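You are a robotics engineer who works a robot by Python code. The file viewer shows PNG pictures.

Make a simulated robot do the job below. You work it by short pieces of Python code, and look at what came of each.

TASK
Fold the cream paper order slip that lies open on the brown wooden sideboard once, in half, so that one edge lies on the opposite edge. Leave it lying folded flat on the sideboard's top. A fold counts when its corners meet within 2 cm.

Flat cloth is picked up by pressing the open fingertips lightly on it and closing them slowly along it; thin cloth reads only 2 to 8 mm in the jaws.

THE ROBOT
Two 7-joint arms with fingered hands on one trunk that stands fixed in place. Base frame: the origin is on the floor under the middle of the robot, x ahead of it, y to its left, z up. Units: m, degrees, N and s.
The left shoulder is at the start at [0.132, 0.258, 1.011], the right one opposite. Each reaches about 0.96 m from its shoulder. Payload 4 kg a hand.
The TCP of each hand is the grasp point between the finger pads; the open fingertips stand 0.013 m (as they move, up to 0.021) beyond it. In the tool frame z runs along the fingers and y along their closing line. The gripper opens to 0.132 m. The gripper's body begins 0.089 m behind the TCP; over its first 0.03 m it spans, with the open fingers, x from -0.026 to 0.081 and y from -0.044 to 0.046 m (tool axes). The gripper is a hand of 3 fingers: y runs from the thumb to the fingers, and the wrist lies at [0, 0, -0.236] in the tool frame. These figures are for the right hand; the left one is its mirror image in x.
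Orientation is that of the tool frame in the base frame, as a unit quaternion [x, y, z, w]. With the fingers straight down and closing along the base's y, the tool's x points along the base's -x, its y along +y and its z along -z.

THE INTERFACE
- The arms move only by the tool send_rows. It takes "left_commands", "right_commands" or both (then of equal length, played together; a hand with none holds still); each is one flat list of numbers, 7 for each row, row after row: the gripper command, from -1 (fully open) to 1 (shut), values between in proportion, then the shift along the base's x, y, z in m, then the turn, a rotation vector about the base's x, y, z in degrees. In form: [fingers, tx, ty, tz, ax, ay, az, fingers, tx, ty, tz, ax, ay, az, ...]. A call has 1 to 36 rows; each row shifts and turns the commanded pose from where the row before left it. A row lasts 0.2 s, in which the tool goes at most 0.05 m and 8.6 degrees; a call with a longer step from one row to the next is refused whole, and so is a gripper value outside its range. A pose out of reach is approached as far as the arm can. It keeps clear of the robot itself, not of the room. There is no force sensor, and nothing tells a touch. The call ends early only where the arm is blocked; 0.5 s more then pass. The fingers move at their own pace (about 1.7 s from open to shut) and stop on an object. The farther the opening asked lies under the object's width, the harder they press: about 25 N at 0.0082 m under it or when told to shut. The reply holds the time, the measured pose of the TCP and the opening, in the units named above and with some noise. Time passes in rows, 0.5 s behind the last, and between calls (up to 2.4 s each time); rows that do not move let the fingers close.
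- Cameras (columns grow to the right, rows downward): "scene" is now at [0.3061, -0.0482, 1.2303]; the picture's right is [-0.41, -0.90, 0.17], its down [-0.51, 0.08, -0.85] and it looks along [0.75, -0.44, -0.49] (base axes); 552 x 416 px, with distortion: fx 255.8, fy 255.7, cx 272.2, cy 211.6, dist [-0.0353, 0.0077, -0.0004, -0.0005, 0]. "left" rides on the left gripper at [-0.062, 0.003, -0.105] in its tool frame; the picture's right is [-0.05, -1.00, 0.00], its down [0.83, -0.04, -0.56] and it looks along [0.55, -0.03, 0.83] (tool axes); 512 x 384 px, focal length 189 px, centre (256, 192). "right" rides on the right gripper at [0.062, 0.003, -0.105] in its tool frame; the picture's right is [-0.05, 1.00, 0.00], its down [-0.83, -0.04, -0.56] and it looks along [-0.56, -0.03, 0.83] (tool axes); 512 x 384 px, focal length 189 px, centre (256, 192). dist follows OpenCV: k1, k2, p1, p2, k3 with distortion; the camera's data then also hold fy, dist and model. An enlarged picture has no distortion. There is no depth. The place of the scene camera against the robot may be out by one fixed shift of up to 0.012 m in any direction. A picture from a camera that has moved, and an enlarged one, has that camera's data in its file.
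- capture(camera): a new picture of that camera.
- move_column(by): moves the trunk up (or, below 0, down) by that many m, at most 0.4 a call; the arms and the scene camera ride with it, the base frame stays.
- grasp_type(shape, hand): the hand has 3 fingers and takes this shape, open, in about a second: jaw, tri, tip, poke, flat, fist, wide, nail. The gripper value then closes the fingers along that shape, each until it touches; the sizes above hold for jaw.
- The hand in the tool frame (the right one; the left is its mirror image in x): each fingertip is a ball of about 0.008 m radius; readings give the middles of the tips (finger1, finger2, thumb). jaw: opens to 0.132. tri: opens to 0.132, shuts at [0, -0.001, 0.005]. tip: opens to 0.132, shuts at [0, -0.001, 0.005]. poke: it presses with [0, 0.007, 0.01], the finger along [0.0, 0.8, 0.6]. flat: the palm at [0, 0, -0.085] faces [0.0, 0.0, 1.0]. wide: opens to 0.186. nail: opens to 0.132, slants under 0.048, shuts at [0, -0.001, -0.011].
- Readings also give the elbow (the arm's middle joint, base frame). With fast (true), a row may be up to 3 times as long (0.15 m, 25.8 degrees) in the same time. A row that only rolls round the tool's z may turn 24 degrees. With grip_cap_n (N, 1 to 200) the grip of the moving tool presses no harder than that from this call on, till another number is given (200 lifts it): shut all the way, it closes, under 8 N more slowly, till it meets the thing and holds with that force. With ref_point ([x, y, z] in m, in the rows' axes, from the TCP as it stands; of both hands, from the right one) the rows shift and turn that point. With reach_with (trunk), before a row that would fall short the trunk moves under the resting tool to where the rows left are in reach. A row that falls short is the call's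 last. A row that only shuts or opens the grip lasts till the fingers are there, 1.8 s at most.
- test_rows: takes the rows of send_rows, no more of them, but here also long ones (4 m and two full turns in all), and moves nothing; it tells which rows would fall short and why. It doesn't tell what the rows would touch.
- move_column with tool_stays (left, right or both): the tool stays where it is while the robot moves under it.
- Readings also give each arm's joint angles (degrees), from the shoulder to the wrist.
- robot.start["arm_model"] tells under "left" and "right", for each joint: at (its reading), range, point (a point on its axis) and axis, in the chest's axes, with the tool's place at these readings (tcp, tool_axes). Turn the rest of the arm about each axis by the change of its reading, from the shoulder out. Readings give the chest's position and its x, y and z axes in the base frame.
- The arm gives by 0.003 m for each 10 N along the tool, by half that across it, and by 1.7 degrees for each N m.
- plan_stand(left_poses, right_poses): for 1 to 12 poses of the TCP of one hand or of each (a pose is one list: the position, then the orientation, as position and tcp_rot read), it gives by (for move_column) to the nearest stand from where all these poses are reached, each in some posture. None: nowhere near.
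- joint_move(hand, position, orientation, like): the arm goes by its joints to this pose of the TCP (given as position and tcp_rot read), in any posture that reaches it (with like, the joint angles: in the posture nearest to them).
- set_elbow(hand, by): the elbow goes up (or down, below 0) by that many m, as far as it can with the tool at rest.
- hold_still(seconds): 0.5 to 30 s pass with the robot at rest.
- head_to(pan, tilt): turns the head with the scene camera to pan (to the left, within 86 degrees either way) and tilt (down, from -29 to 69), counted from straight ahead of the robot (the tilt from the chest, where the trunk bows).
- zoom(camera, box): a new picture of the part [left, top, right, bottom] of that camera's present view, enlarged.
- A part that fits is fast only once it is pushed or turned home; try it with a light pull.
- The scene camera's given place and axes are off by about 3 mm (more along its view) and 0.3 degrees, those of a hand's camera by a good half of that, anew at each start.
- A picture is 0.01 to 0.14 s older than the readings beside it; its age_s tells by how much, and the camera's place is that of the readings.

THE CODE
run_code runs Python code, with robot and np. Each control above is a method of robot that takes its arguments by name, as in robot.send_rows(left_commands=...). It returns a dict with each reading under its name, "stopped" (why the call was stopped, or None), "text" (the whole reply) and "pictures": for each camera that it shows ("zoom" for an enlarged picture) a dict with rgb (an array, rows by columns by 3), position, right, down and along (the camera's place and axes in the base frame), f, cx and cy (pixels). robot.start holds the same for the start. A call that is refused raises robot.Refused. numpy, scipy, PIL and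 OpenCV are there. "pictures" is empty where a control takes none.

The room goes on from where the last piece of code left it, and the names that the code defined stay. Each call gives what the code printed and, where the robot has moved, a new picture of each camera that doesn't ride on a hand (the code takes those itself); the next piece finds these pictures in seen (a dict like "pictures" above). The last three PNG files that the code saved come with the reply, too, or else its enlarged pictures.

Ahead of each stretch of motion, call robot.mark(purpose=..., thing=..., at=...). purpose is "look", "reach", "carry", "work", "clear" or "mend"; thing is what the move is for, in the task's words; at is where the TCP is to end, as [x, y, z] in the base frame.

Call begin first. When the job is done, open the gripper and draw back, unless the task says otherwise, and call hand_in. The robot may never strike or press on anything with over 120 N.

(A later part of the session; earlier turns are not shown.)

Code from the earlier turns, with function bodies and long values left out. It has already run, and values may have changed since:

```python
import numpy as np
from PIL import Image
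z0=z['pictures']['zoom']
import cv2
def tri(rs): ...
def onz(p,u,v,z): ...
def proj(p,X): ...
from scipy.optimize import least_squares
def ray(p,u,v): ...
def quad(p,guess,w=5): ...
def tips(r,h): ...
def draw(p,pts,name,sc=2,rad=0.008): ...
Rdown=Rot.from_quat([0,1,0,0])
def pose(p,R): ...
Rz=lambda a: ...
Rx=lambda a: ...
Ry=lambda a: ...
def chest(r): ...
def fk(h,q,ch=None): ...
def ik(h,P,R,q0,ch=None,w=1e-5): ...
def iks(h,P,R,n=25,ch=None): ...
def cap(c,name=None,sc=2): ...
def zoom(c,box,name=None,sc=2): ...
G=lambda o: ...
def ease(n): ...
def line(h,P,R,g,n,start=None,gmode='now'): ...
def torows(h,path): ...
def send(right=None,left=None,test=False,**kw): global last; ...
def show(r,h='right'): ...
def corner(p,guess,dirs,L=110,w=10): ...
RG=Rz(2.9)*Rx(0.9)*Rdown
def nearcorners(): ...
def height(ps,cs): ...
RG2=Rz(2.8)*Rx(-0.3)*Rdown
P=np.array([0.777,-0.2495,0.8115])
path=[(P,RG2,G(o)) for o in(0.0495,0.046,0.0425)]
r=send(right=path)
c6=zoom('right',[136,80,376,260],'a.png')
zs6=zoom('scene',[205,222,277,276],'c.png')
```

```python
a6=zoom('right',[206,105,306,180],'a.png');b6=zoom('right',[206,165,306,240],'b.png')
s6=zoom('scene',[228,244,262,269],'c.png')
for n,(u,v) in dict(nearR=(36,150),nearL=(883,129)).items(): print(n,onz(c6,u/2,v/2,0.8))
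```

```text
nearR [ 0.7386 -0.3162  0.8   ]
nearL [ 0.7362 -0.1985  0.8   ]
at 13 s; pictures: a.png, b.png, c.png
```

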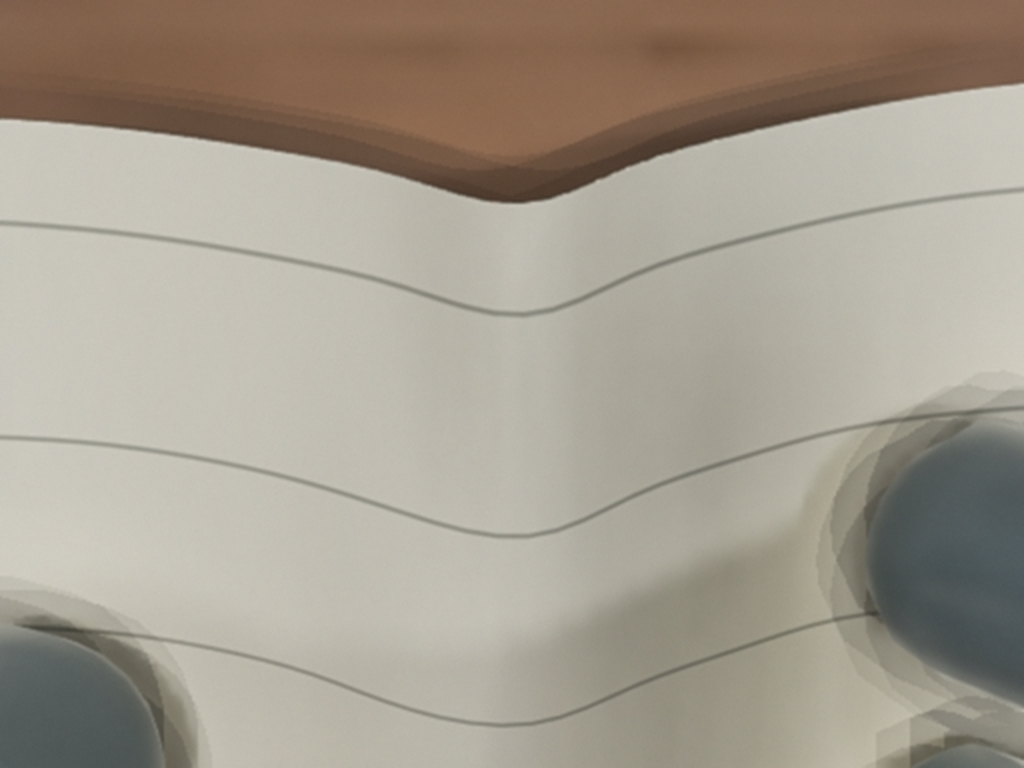

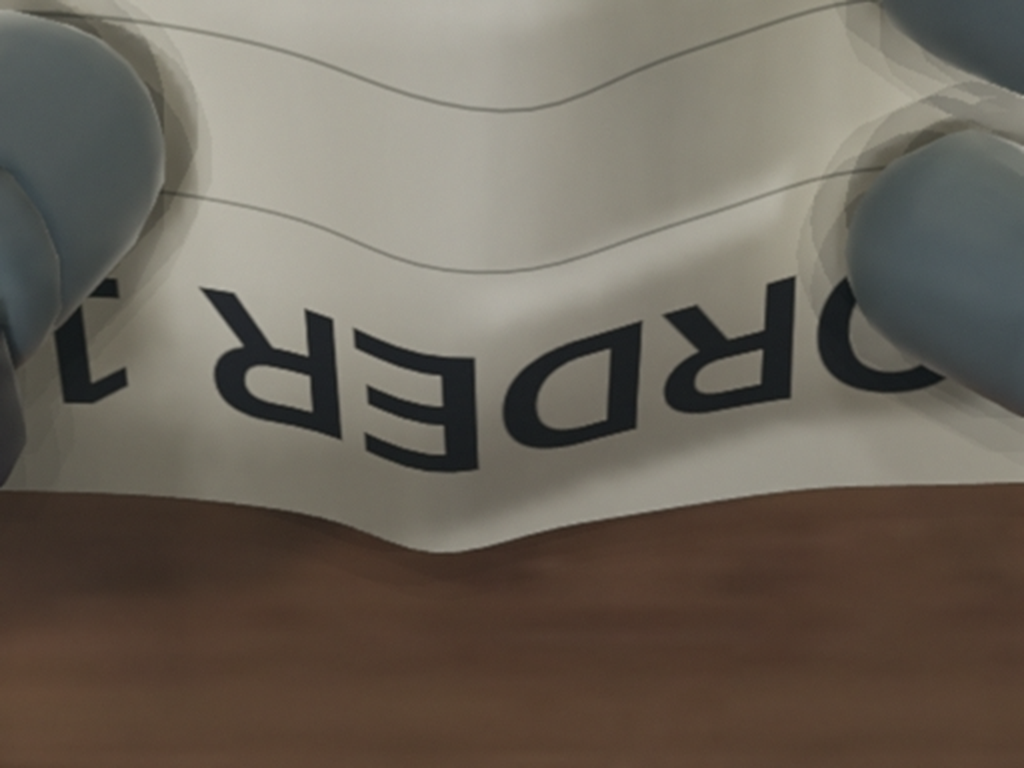

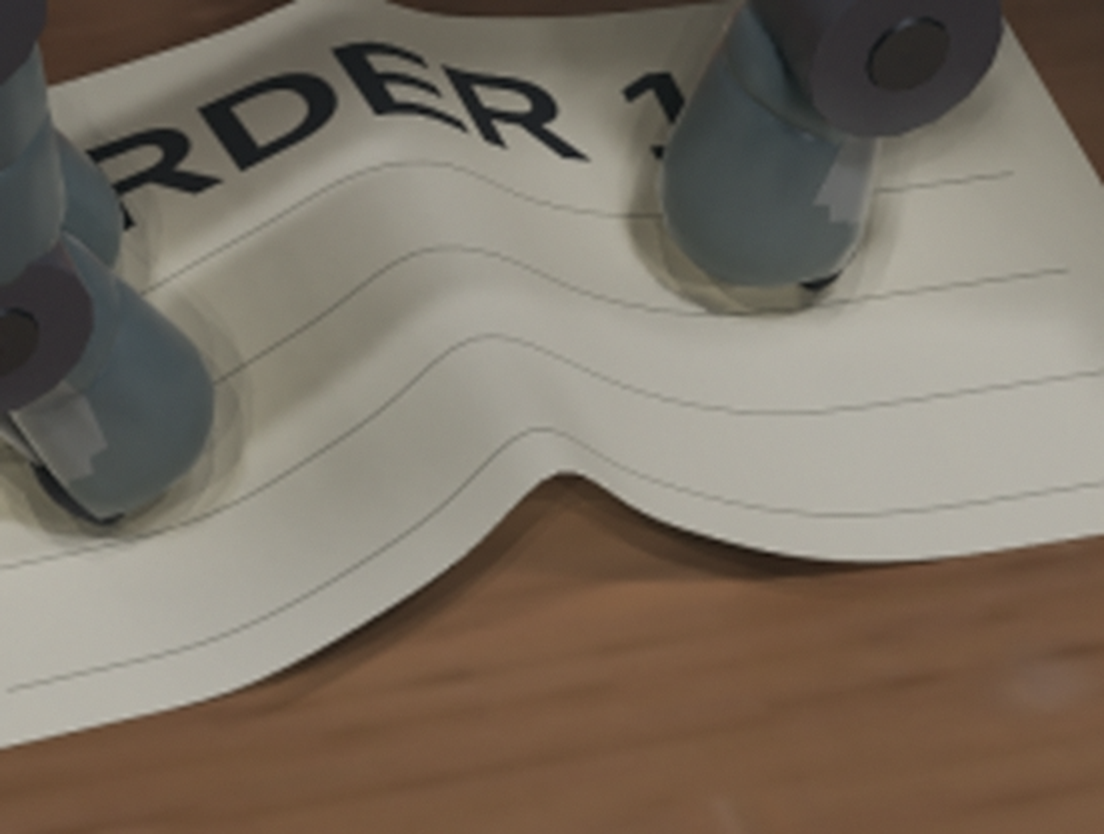

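```python
# scene camera shift from the slip's first corners
true=np.array([[0.8118,-0.1846,0.8],[0.8185,-0.3114,0.8],[0.7426,-0.3154,0.8],[0.736,-0.1886,0.8]])
q0z=quad(z0,[(107.5,187),(332.5,149),(393.5,236),(154,286)])
def shifted(p,d): p=dict(p);p['position']=p['position']+d;return p
s=least_squares(lambda d:np.concatenate([proj(shifted(z0,d),true[i])-q0z[i] for i in range(4)]),np.zeros(3));DS=s.x;print(DS,s.fun)
zz6=shifted(zs6,DS)
print(onz(zz6,305/2,703/2,.8),onz(zz6,987/2,573/2,.8))
A,B=onz(zz6,305/2,703/2,.8),onz(zz6,987/2,573/2,.8);t=(B-A)/np.linalg.norm(B-A);n=np.cross(t,[0,0,1])
im=zs6['rgb'].astype(float);g=im[:,:,1]+im[:,:,2];pts=[]
for u in range(156,492,4):
    col=g[:,u];vs=np.where(col[250:]>215)[0]
    v=250+vs.max();hi,lo=col[v-2],col[v+3];vv=v-2+np.clip((col[v-2:v+4]-lo)/(hi-lo),0,1).sum()-.5
    o,d=ray(zz6,u,vv);X=o+d*((A-o)@n)/(d@n);pts.append([(X-A)@t,X[2]-.8])
pts=np.array(pts)*1000
sl=np.r_[0,np.cumsum(np.linalg.norm(np.diff(pts,axis=0),axis=1))]+pts[0,0]
for i in range(1,len(pts)-1,2): print(np.round([sl[i],*pts[i],np.degrees(np.arctan2(*(pts[i+1]-pts[i-1])[::-1]))],1))
```

```text
[-0.0011  0.0005 -0.0086] [ 0.1161  0.2823  0.1595 -0.1896 -0.1482 -0.3652 -0.1052  0.232 ]
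[ 0.7366 -0.1992  0.8   ] [ 0.7387 -0.3168  0.8   ]
Traceback (most recent call last):
  File "code20", line 13, in <module>
    v=250+vs.max();hi,lo=col[v-2],col[v+3];vv=v-2+np.clip((col[v-2:v+4]-lo)/(hi-lo),0,1).sum()-.5
                                  ~~~^^^^^
IndexError: index 419 is out of bounds for axis 0 with size 417
at 13 s; pictures: none, as the robot has not moved
```

```python
g=im[:,:,2]/im[:,:,0];gb=im[:,:,1]+im[:,:,2];pts=[]
for u in range(156,492,4):
    col=gb[:,u];vs=np.where((g[250:380,u]>0.8)&(col[250:380]>180))[0]
    v=250+vs.max();hi,lo=col[v-2],col[v+3];vv=v-2+np.clip((col[v-2:v+4]-lo)/(hi-lo),0,1).sum()-.5
    o,d=ray(zz6,u,vv);X=o+d*((A-o)@n)/(d@n);pts.append([(X-A)@t,X[2]-.8])
pts=np.array(pts)*1000
sl=np.r_[0,np.cumsum(np.linalg.norm(np.diff(pts,axis=0),axis=1))]+pts[0,0]
for i in range(1,len(pts)-1,2): print(np.round([sl[i],*pts[i],np.degrees(np.arctan2(*(pts[i+1]-pts[i-1])[::-1]))],1))
```

```text
[2.4 2.4 0.1 2.3]
[4.9 4.9 0.2 2.9]
[7.5 7.5 0.4 3.6]
[10.  10.   0.6  3.4]
[12.6 12.6  0.7  2.4]
[15.2 15.2  0.8  2.8]
[17.8 17.7  1.   4.1]
[20.4 20.3  1.2  8. ]
[23.  22.9  1.7 12.8]
[25.6 25.5  2.4 18.5]
[28.4 28.   3.4 22.5]
[31.1 30.5  4.5 26.6]
[34.  33.   5.8 28.7]
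[36.8 35.5  7.3 29.8]
[39.8 38.   8.9 33.7]
[42.8 40.5 10.6 39.5]
[46.1 42.9 12.8 47.6]
[49.8 45.3 15.6 49.7]
[53.2 47.7 18.  29.6]
[ 56.   50.4  18.2 -25.2]
[ 59.8  53.4  15.7 -42.8]
[ 64.   56.4  13.  -39.7]
[ 67.7  59.4  10.8 -31.9]
[ 71.1  62.4   9.1 -29.3]
[ 74.5  65.4   7.4 -27.5]
[ 77.9  68.4   6.  -23.7]
[ 81.1  71.4   4.7 -22. ]
[ 84.2  74.3   3.6 -17.2]
[ 87.3  77.3   2.9 -13.8]
[ 90.3  80.2   2.3 -11.9]
[93.3 83.1  1.7 -6.2]
[96.2 86.   1.4 -6.5]
[99.1 89.   1.1 -3.5]
[102.1  91.9   0.9  -3. ]
[105.   94.8   0.9  -2.6]
[107.9  97.7   0.7  -2. ]
[110.8 100.7   0.7  -2.1]
[113.8 103.6   0.5  -2.5]
[116.8 106.6   0.4  -1.9]
[119.8 109.6   0.3  -2.4]
[122.8 112.6   0.2  -2.2]
at 13 s; pictures: none, as the robot has not moved
```

```python
robot.mark(purpose='mend',thing='cream paper order slip',at=[0.777,-0.250,0.8148])
RG3=Rz(2.8)*Rx(2.5)*Rdown
path=line('right',[0.777,-0.2502,0.8148],RG3,G(0.0425),3)
r=send(right=path);show(r)
c7=zoom('right',[136,80,376,260],'a.png')
zs7=zoom('scene',[205,222,277,276],'c.png')
```

```text
right t 14.4 pos [ 0.778  -0.25    0.8142] err mm [ 1.   0.2 -0.6] rot err [-0.21 -0.07 -0.05] open 0.0355
   tips tool [[0.0121, 0.0247, 0.005], [-0.0119, 0.024, 0.0051], [0.0006, -0.0243, 0.0032]] 
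   tips base [[0.7647, -0.2257, 0.8102], [0.7887, -0.2253, 0.8101], [0.7786, -0.2742, 0.81]] q [118.8, 32.8, -98.2, 52.7, -80.4, 89.3, 106.7]
at 14 s; pictures: scene, a.png, c.png
```

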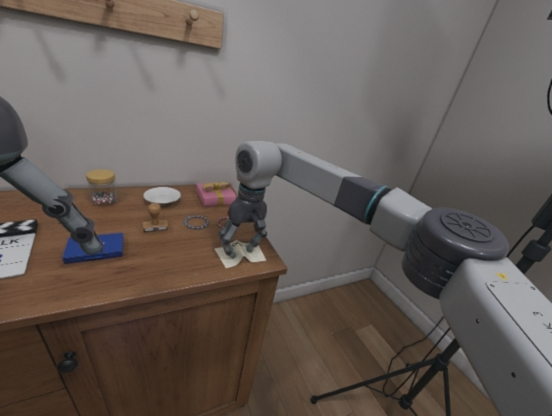

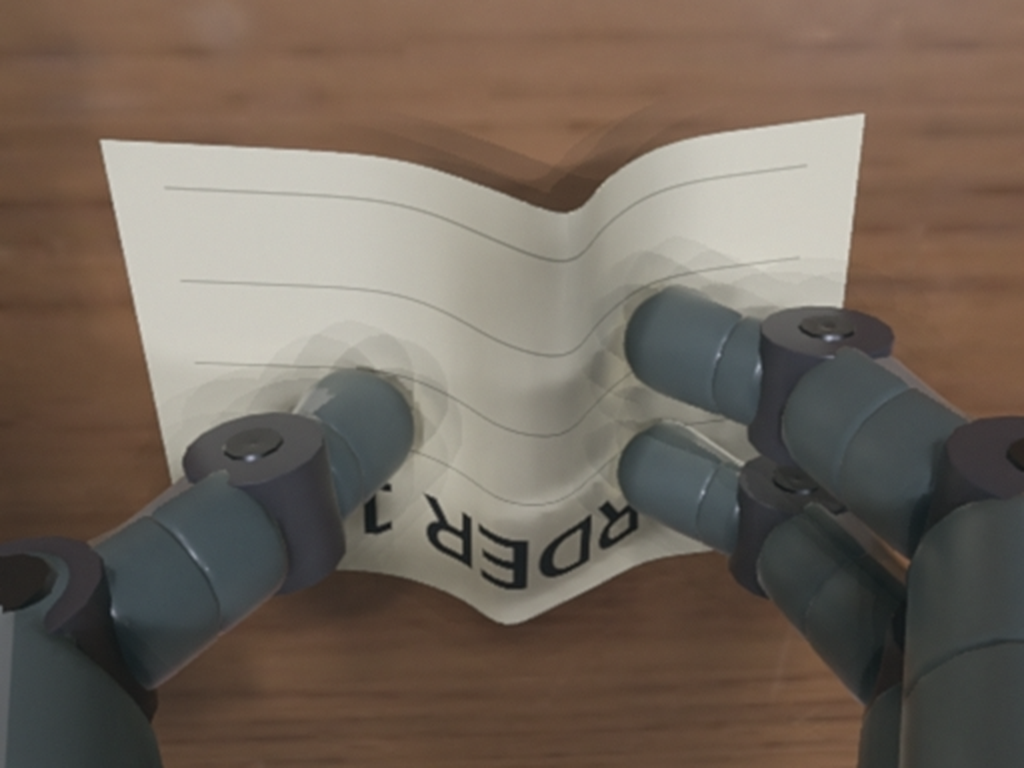

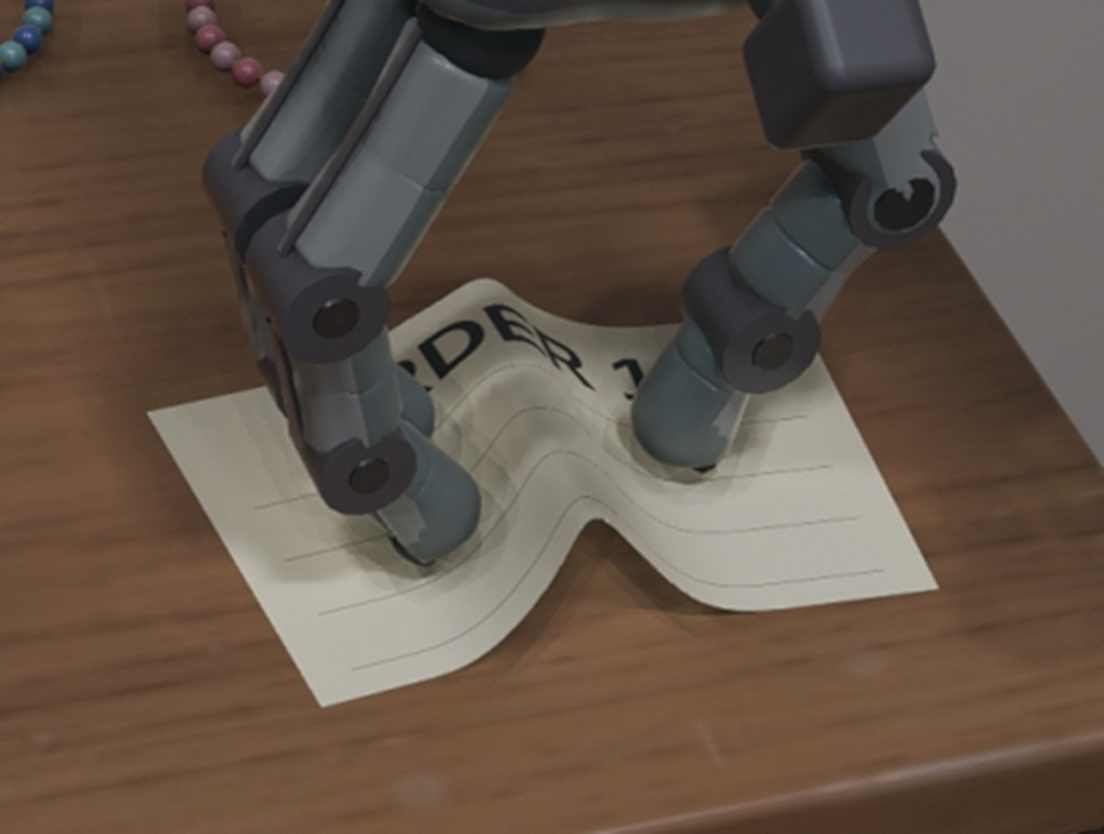

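```python
robot.mark(purpose='mend',thing='cream paper order slip',at=[0.777,-0.2502,0.828])
RL=Rz(2.8)*Rdown
path=line('right',[0.777,-0.2502,0.828],RL,G(0.047),4)
path[0]=(path[0][0],path[0][1],G(0.0425))
r=send(right=path);show(r)
c8=zoom('right',[136,80,376,260],'a.png')
zs8=zoom('scene',[205,222,277,276],'c.png')
```

```text
right t 15.5 pos [ 0.775  -0.2491  0.8282] err mm [-2.   1.1  0.2] rot err [0.11 0.12 0.06] open 0.0458
   tips tool [[0.0118, 0.0315, 0.0051], [-0.0122, 0.0313, 0.0041], [0.0002, -0.0319, 0.0038]] 
   tips base [[0.7616, -0.2182, 0.8232], [0.7856, -0.2172, 0.8241], [0.7764, -0.281, 0.8243]] q [120.5, 31.9, -98.8, 52.8, -81.6, 91.2, 107.6]
at 16 s; pictures: scene, a.png, c.png
```

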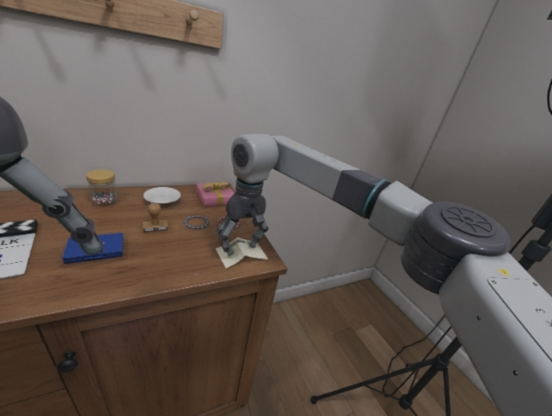

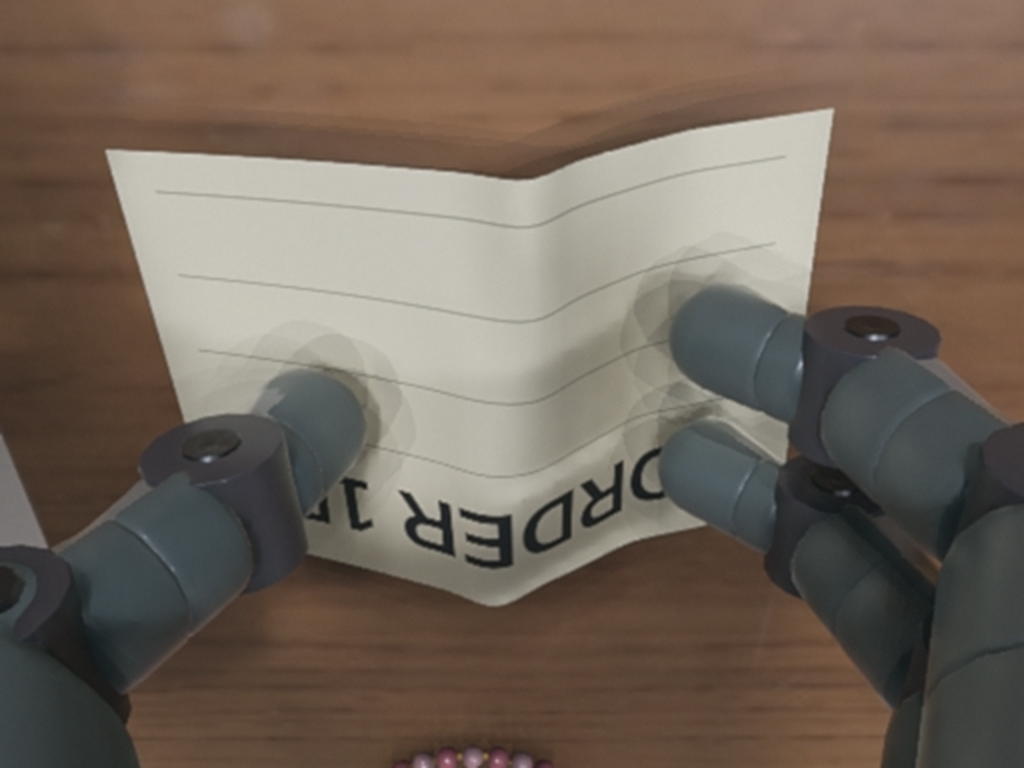

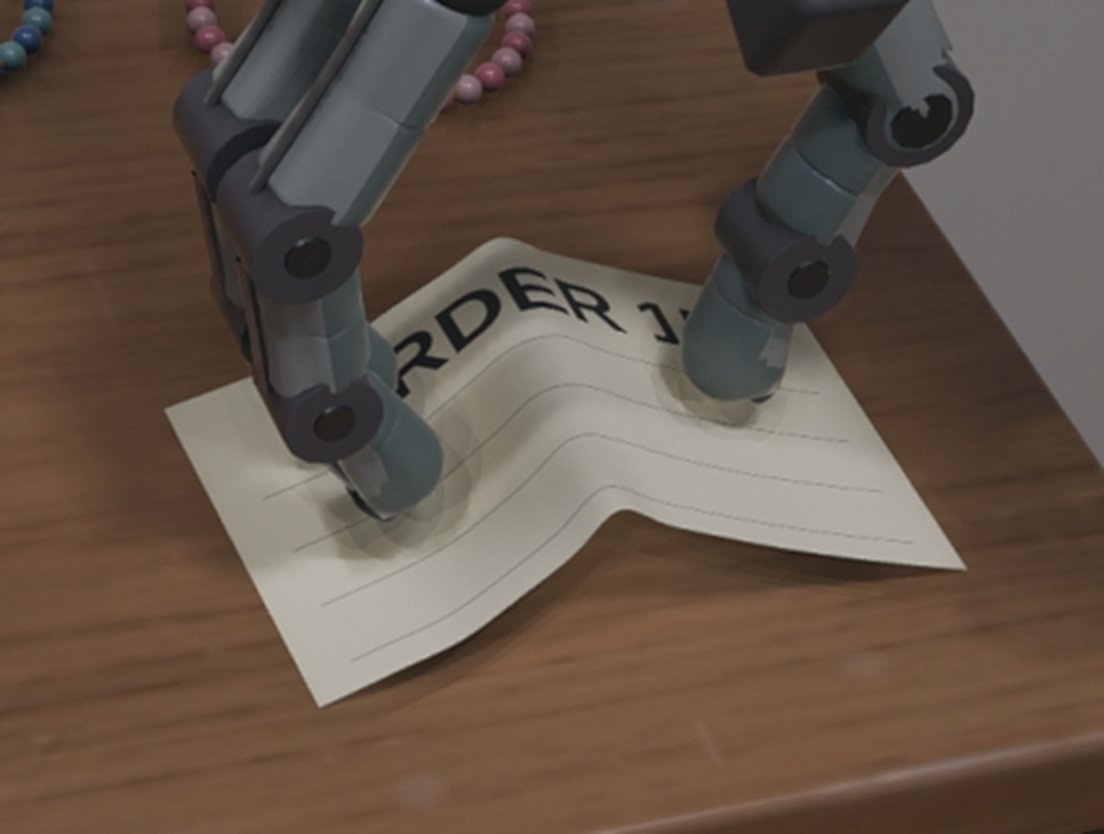

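```python
def pmask(p,thr=0.8):
    im=cv2.GaussianBlur(p['rgb'].astype(np.float32),(0,0),0.8)
    m=((im[:,:,2]/(im[:,:,0]+1)>0.72)&(im[:,:,2]<im[:,:,1]-2)&(im[:,:,1]/(im[:,:,0]+1)>0.9)&(im.sum(2)>200)).astype(np.uint8)
    return m
def edge_top(p,u0,u1,step=4):
    m=pmask(p);out=[]
    for u in range(u0,u1,step):
        vs=np.where(m[:,u])[0]
        if len(vs): out.append((u,vs.min()-.5))
    return np.array(out)
def edge_bot(p,u0,u1,step=1):
    m=pmask(p);out=[]
    for u in range(u0,u1,step):
        vs=np.where(m[:,u])[0]
        if len(vs): out.append((u,vs.max()+.5))
    return np.array(out)
def stereo(pa,ca,pb,cb,zr=(0.795,0.87)):
    from scipy.spatial import cKDTree
    cbd=np.vstack([np.linspace(cb[i],cb[i+1],6) for i in range(len(cb)-1)]);T=cKDTree(cbd);out=[]
    for u,v in ca:
        o,d=ray(pa,u,v);zs=np.arange(*zr,0.0001);X=o+d*((zs-o[2])/d[2])[:,None]
        q=X-pb['position'];w=q@pb['along'];uv=np.c_[pb['cx']+pb['f']*(q@pb['right'])/w,pb['cy']+pb['f']*(q@pb['down'])/w]
        dd,_=T.query(uv);k=dd.argmin();out.append([*X[k],dd[k]])
    return np.array(out)
def prof(X):
    X=X[:,:3]*1000;Xs=X.copy();Xs[1:-1]=(X[:-2]+2*X[1:-1]+X[2:])/4;sl=np.r_[0,np.cumsum(np.linalg.norm(np.diff(Xs,axis=0),axis=1))]
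    for i in range(1,len(X)-1,2):
        d=Xs[i+1]-Xs[i-1];print(np.round([sl[i],*Xs[i],np.degrees(np.arctan2(d[2],np.hypot(d[0],d[1])))],1))
    print('len',sl[-1])
Image.fromarray(pmask(c8)*255).save('a.png');Image.fromarray(pmask(zs8)*255).save('b.png')
X8=stereo(c8,edge_top(c8,55,416,6),shifted(zs8,DS),edge_bot(zs8,161,482));prof(X8)
for n,a,b in[('nearR',(106,149),(966,570)),('nearL',(833,108),(321,707)),('far apex',(497,605),(500,237))]:
    print(n,tri([ray(c8,a[0]/2,a[1]/2),ray(shifted(zs8,DS),b[0]/2,b[1]/2)]))
print('farL',onz(shifted(zs8,DS),165/2,409/2,.8))
```

```text
[   2.3  741.8 -309.8  799.8   16.1]
[   6.7  741.7 -305.5  801.1   19.3]
[  11.4  741.4 -301.1  802.7   18.6]
[  15.6  741.4 -297.1  803.9   17.7]
[  20.   741.2 -292.9  805.5   19.3]
[  24.3  741.2 -288.9  806.9   22.8]
[  28.6  741.  -284.9  808.5   19.2]
[  32.8  740.9 -281.   810.    22.7]
[  37.   740.8 -277.2  811.6   23.8]
[  41.2  740.7 -273.4  813.4   25.8]
[  45.2  740.5 -269.7  815.1   23.9]
[  49.1  740.4 -266.1  816.7   24.4]
[  53.   740.4 -262.6  818.3   24.9]
[  56.7  740.3 -259.2  819.9   25.7]
[  60.5  740.2 -255.9  821.7   30. ]
[  64.3  740.3 -252.6  823.6   33.2]
[  67.9  740.2 -249.5  825.3    5. ]
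[  71.6  740.5 -246.3  823.7  -46.6]
[  77.2  740.6 -243.   819.2  -50.5]
[  81.7  740.  -239.6  816.3  -31.1]
[  86.   739.4 -236.1  814.   -36.7]
[  90.6  739.1 -232.4  811.2  -36.5]
[  95.4  738.8 -228.6  808.3  -34.3]
[  99.8  738.2 -224.8  806.2  -26.4]
[ 103.9  737.9 -221.   804.6  -18.9]
[ 107.9  737.6 -217.2  803.4  -16.5]
[ 111.8  737.2 -213.4  802.4  -14. ]
[ 115.9  736.9 -209.5  801.2  -20.4]
[ 120.2  736.8 -205.5  799.8  -14.7]
[ 124.   736.4 -201.8  799.4   18.7]
len 125.76341680291839
nearR (array([ 0.742 , -0.3137,  0.798 ]), [0.0005, 0.0005])
nearL (array([ 0.7356, -0.2005,  0.8001]), [0.0008, 0.0008])
far apex (array([ 0.8129, -0.2519,  0.826 ]), [0.0006, 0.0006])
farL [ 0.8102 -0.1954  0.8   ]
at 16 s; pictures: a.png, b.png
```

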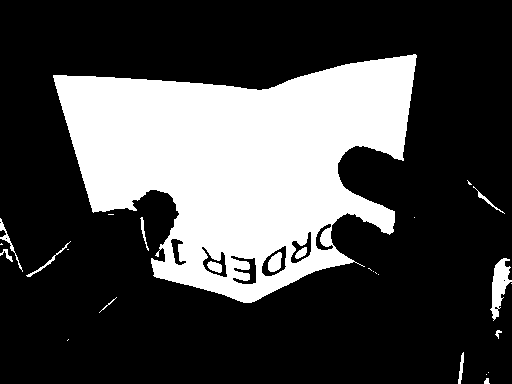

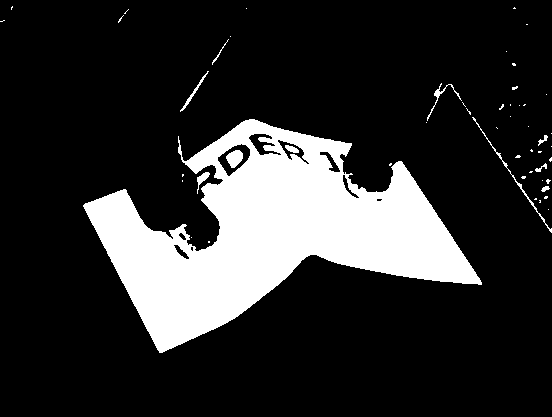

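```python
nR=onz(c8,106/2-.25,149/2-.25,.8);eR=onz(c8,183/2,420/2,.8);nL=onz(c8,833/2-.25,108/2-.25,.8);eL=onz(c8,787/2,455/2,.8)
print(nR,eR,nL,eL)
zq=shifted(zs8,DS)
print(onz(zq,966/2,570/2,.8),onz(zq,810/2,325/2,.8),onz(zq,321/2,707/2,.8),onz(zq,165/2,409/2,.8))
mR=nR+(eR-nR)/np.linalg.norm(eR-nR)*0.038;mL=nL+(eL-nL)/np.linalg.norm(eL-nL)*0.038
print(mR,mL,(mR+mL)/2,np.linalg.norm(mL-mR),np.degrees(np.arctan2(-(mL-mR)[0],(mL-mR)[1])))
print('edge dirs',np.degrees(np.arctan2((eR-nR)[1],(eR-nR)[0])),np.degrees(np.arctan2((eL-nL)[1],(eL-nL)[0])))
print(c8['position'],r['right_position'])
X7=stereo(c7,edge_top(c7,53,430,6),shifted(zs7,DS),edge_bot(zs7,163,468));prof(X7)
```

```text
[ 0.7416 -0.3122  0.8   ] [ 0.7902 -0.3113  0.8   ] [ 0.7361 -0.1999  0.8   ] [ 0.7985 -0.1952  0.8   ]
[ 0.7401 -0.3131  0.8   ] [ 0.8083 -0.3121  0.8   ] [ 0.735 -0.201  0.8  ] [ 0.8102 -0.1954  0.8   ]
[ 0.7796 -0.3115  0.8   ] [ 0.774 -0.197  0.8  ] [ 0.7768 -0.2543  0.8   ] 0.11456178237581083 2.8009706378758668
edge dirs 1.1414147678812674 4.234562340843882
[ 0.7148 -0.2487  0.9336] [0.775, -0.2491, 0.8282]
[   1.6  738.4 -304.2  798.8   -1.4]
[   4.8  738.6 -300.9  798.9    2.2]
[   8.   738.8 -297.7  798.8   -4.1]
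[  11.3  738.9 -294.5  798.9    3.8]
[  14.6  739.1 -291.2  798.9    1.3]
[  17.9  739.3 -287.9  799.1   -0.9]
[  21.2  739.5 -284.7  798.9    0.4]
[  24.5  739.8 -281.4  799.     1.3]
[  27.8  739.9 -278.   799.1    3.4]
[  31.2  740.2 -274.7  799.4    4.7]
[  34.6  740.3 -271.3  800.    16.3]
[  38.3  740.6 -267.9  801.3   26.9]
[  42.4  740.7 -264.4  803.5   36.4]
[  46.8  740.9 -261.   806.3   43.2]
[  51.5  741.1 -257.8  809.7   48.8]
[  56.4  741.3 -254.7  813.5   50.5]
[  61.   741.6 -251.8  817.    49.5]
[  65.2  741.8 -249.   820.2   45.7]
[  68.7  742.2 -246.2  822.3   -2.4]
[  76.7  743.9 -242.5  815.8  -68.4]
[  87.1  743.7 -238.4  806.7  -29.3]
[  91.8  741.5 -234.9  804.9  -38.2]
[  96.6  740.3 -231.2  802.1  -31.3]
[ 100.7  739.4 -227.6  800.4  -18.6]
[ 104.5  738.8 -224.   799.3  -12.3]
[ 107.9  738.3 -220.6  799.    -1.3]
[ 111.3  737.9 -217.3  799.     3.9]
[ 114.7  737.4 -214.   799.3   -0.4]
[ 118.1  737.1 -210.6  799.    -4.1]
[ 121.5  736.7 -207.2  799.     4.8]
[ 124.8  736.2 -204.   799.3    0. ]
len 126.46271230662397
at 16 s; pictures: none, as the robot has not moved
```

```python
robot.mark(purpose='reach',thing='cream paper order slip',at=[0.7765,-0.2542,0.8148])
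RW=Rz(2.7)*Rx(-0.2)*Rdown
path=line('right',[0.7765,-0.2542,0.8148],RW,G(0.0895),6)
r=send(right=path);show(r)
c9=zoom('right',[116,65,396,275],'a.png')
zs9=zoom('scene',[205,222,277,276],'c.png')
```

```text
right t 17.0 pos [ 0.7768 -0.2541  0.8155] err mm [0.3 0.1 0.7] rot err [0.31 0.13 0.16] open 0.0879
   tips tool [[0.0126, 0.0525, 0.0059], [-0.0118, 0.0522, 0.0058], [0.0012, -0.0543, 0.004]] 
   tips base [[0.7616, -0.2023, 0.8097], [0.786, -0.2014, 0.8098], [0.7783, -0.3084, 0.8114]] q [119.4, 32.3, -99.0, 52.8, -81.9, 90.0, 107.3]
at 17 s; pictures: scene, a.png, c.png
```

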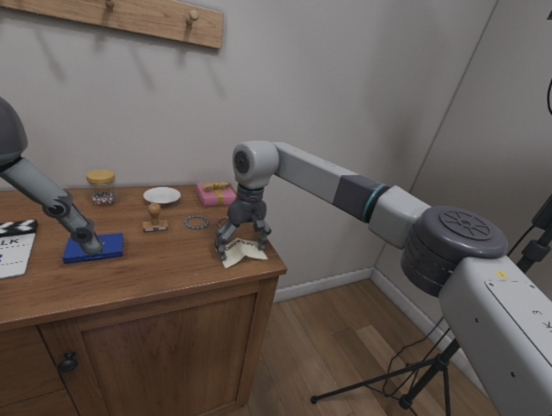

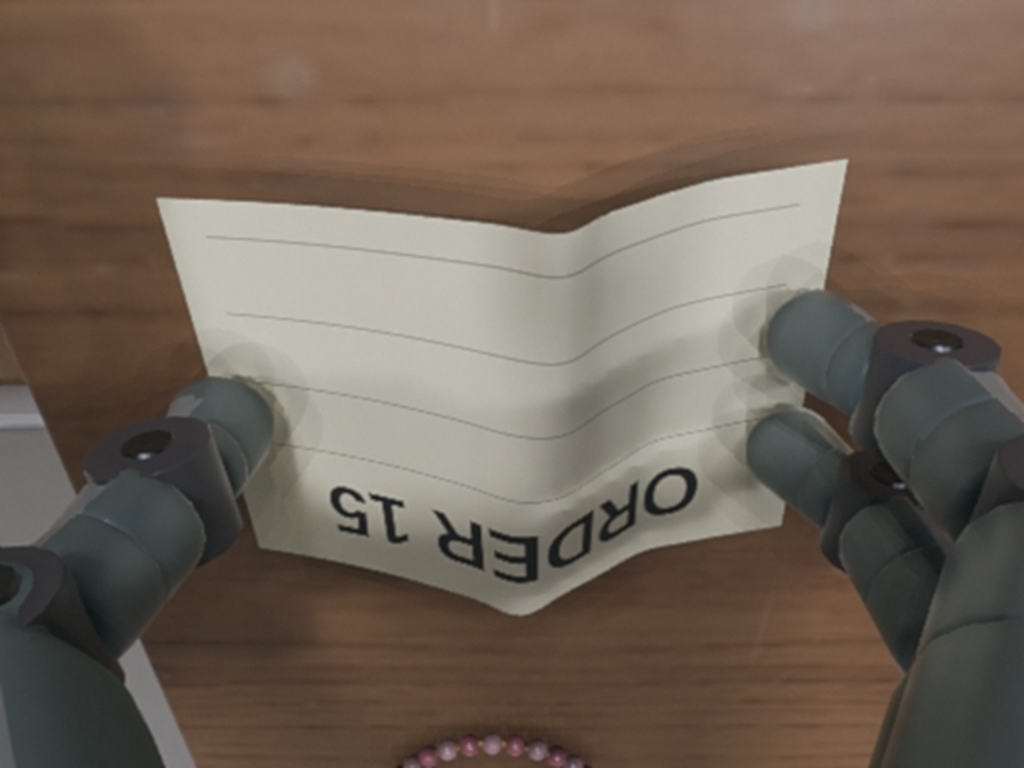

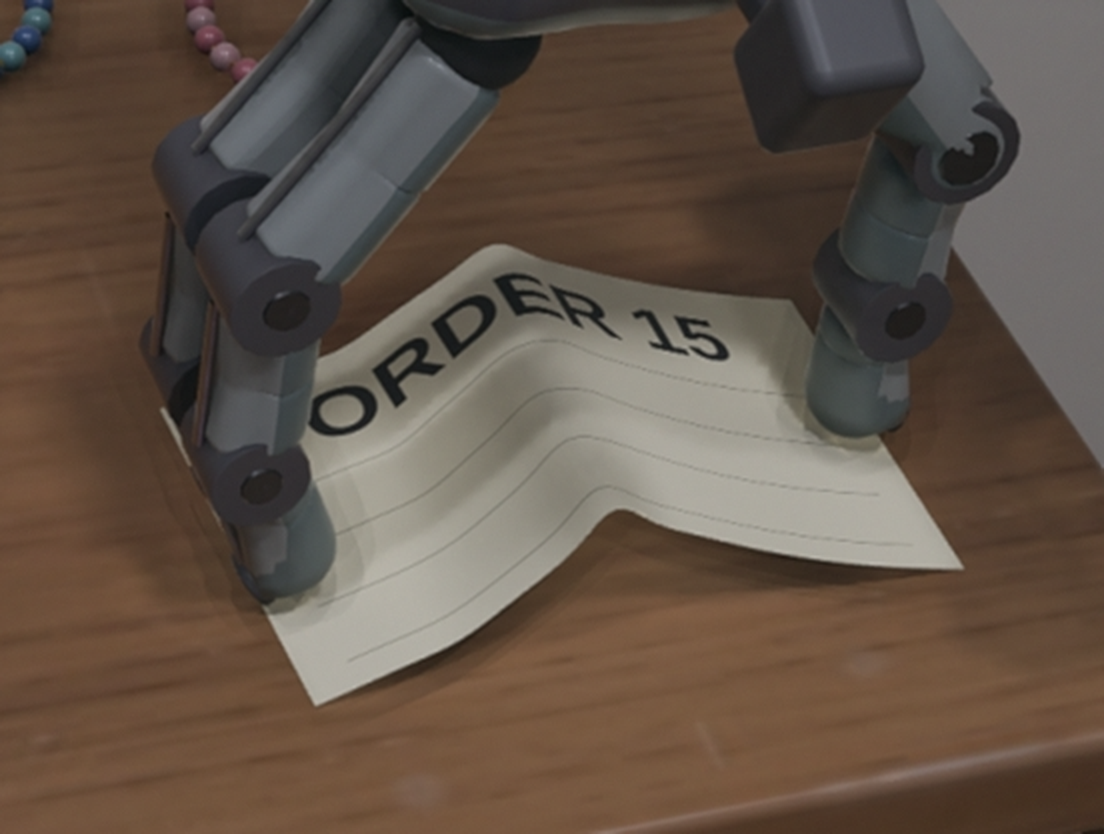

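```python
robot.mark(purpose='work',thing='cream paper order slip',at=[0.7765,-0.2542,0.817])
os_=np.linspace(0.0895,0.0645,6)[1:];zs_=np.linspace(0.8148,0.8162,6)[1:]
path=[(np.array([0.7765,-0.2542,z]),RW,G(o)) for o,z in zip(os_,zs_)]
r=send(right=path);show(r)
c10=zoom('right',[116,65,396,275],'a.png')
zs10=zoom('scene',[205,222,277,276],'c.png')
```

```text
right t 19.5 pos [ 0.7766 -0.2535  0.8157] err mm [ 0.1  0.7 -0.5] rot err [0.31 0.13 0.16] open 0.0423
   tips tool [[0.0118, 0.0276, 0.0043], [-0.0122, 0.0284, 0.0043], [0.0, -0.0275, 0.003]] 
   tips base [[0.7634, -0.2265, 0.8115], [0.7874, -0.2245, 0.8114], [0.778, -0.281, 0.8126]] q [119.4, 32.4, -98.9, 53.0, -81.9, 90.1, 107.3]
at 20 s; pictures: scene, a.png, c.png
```

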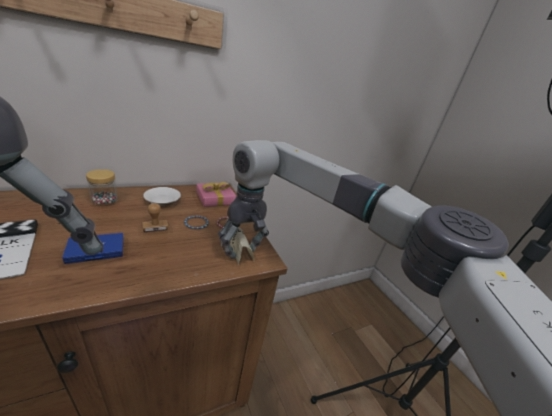

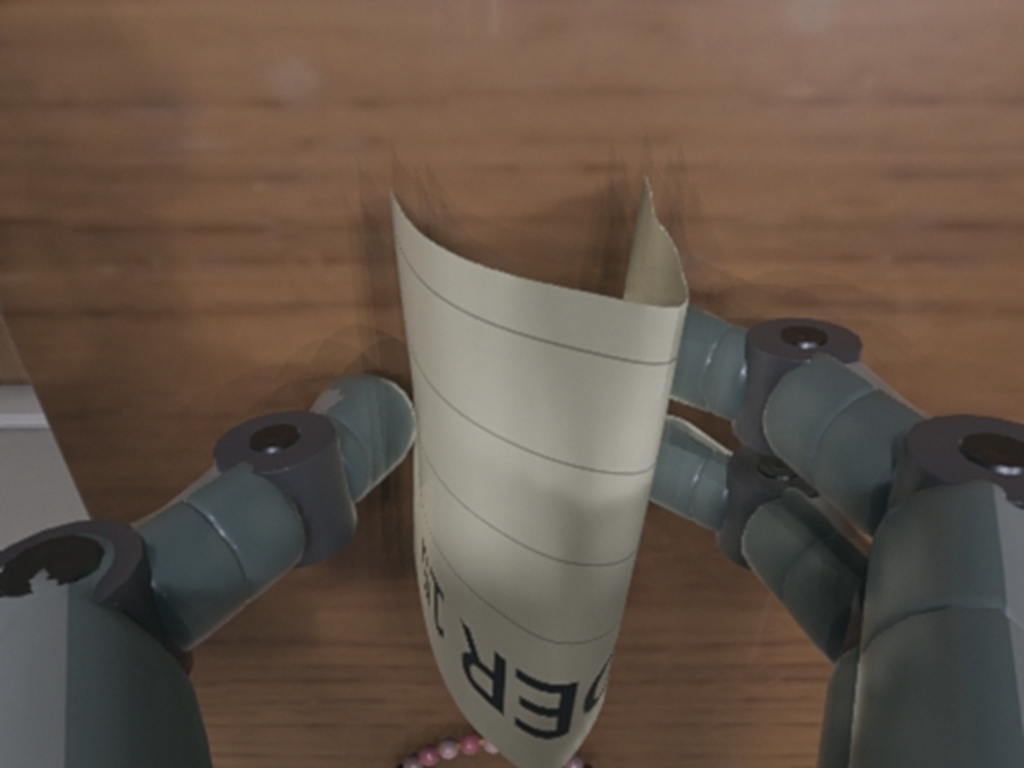

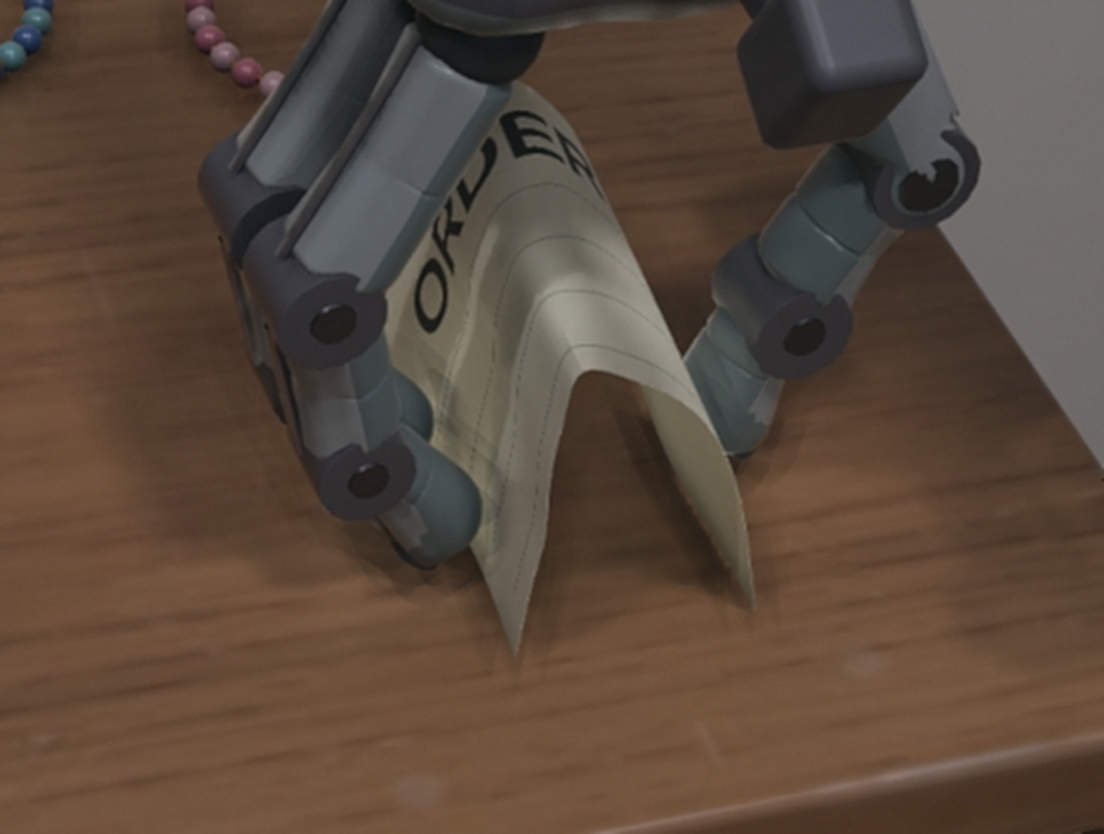

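```python
zq=shifted(zs10,DS)
for n,a,b in[('nearR',(391,192),(753,606)),('nearL',(646,177),(517,654)),('apex near',(687,303),(587,371))]:
    print(n,tri([ray(c10,a[0]/2-.25,a[1]/2-.25),ray(zq,b[0]/2-.25,b[1]/2-.25)]))
f10=cap('right','a.png')
s10=zoom('scene',[226,236,262,266],'b.png')
```

```text
nearR (array([ 0.7393, -0.2736,  0.8013]), [0.0005, 0.0005])
nearL (array([ 0.7368, -0.2324,  0.8026]), [0.0005, 0.0005])
apex near (array([ 0.7368, -0.2376,  0.8582]), [0.0006, 0.0006])
at 20 s; pictures: a.png, b.png
```

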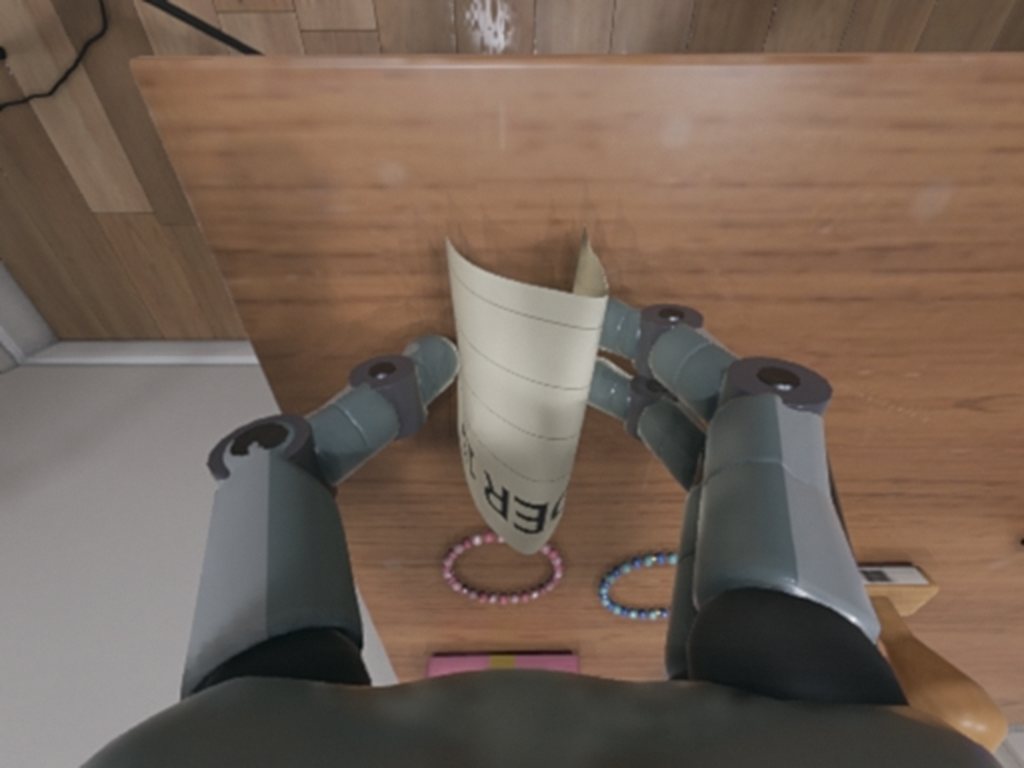

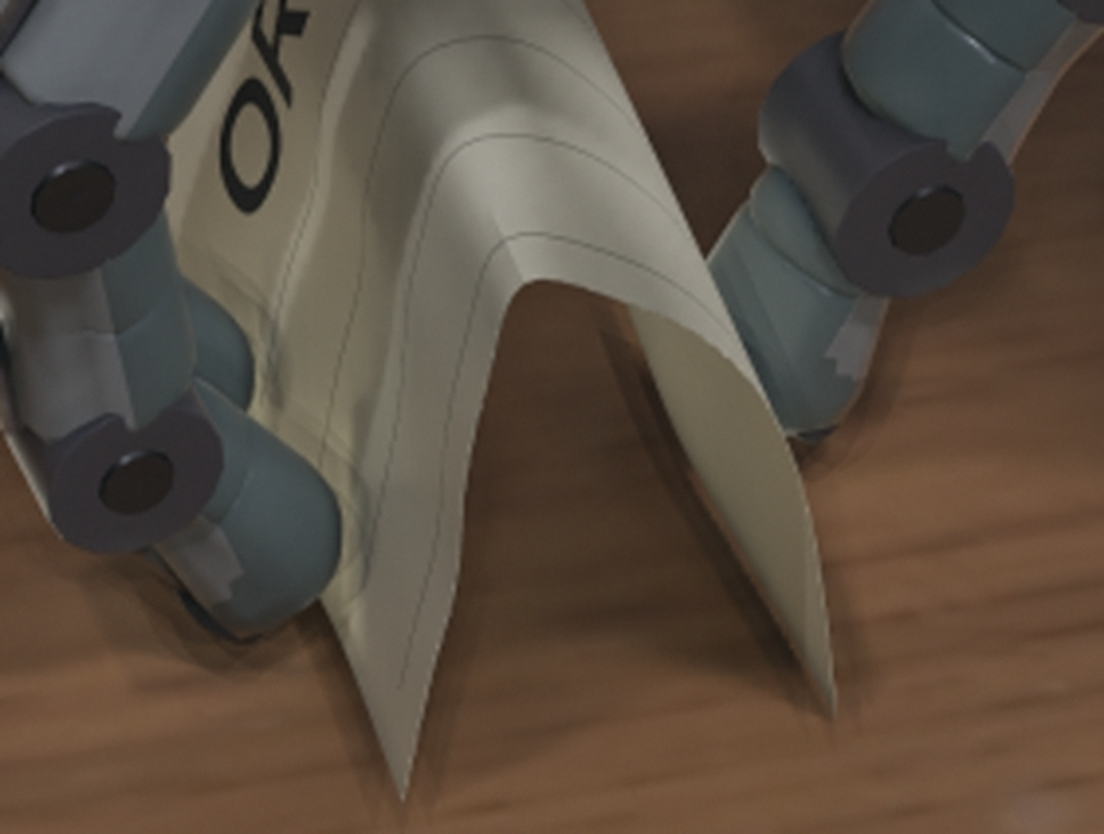

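```python
robot.mark(purpose='work',thing='cream paper order slip',at=[0.7765,-0.2542,0.8162])
Pn=np.array([0.7765,-0.2542,0.8162])
path=[(Pn,RW,G(o)) for o in(0.034,0.026,0.018,0.010,0.0)]
r=send(right=path,grip_cap_n=5);show(r)
c11=zoom('right',[116,85,396,295],'a.png')
zs11=zoom('scene',[205,222,277,276],'c.png')
```

```text
right t 21.0 pos [ 0.7766 -0.2535  0.8156] err mm [ 0.1  0.7 -0.6] rot err [0.31 0.13 0.16] open 0.0227
   tips tool [[0.0121, 0.0154, 0.0046], [-0.0116, 0.0164, 0.004], [-0.0003, -0.0172, 0.0023]] 
   tips base [[0.7637, -0.2387, 0.8111], [0.7874, -0.2365, 0.8116], [0.7778, -0.2707, 0.8133]] q [119.4, 32.4, -98.9, 53.0, -81.9, 90.1, 107.3]
at 21 s; pictures: scene, a.png, c.png
```

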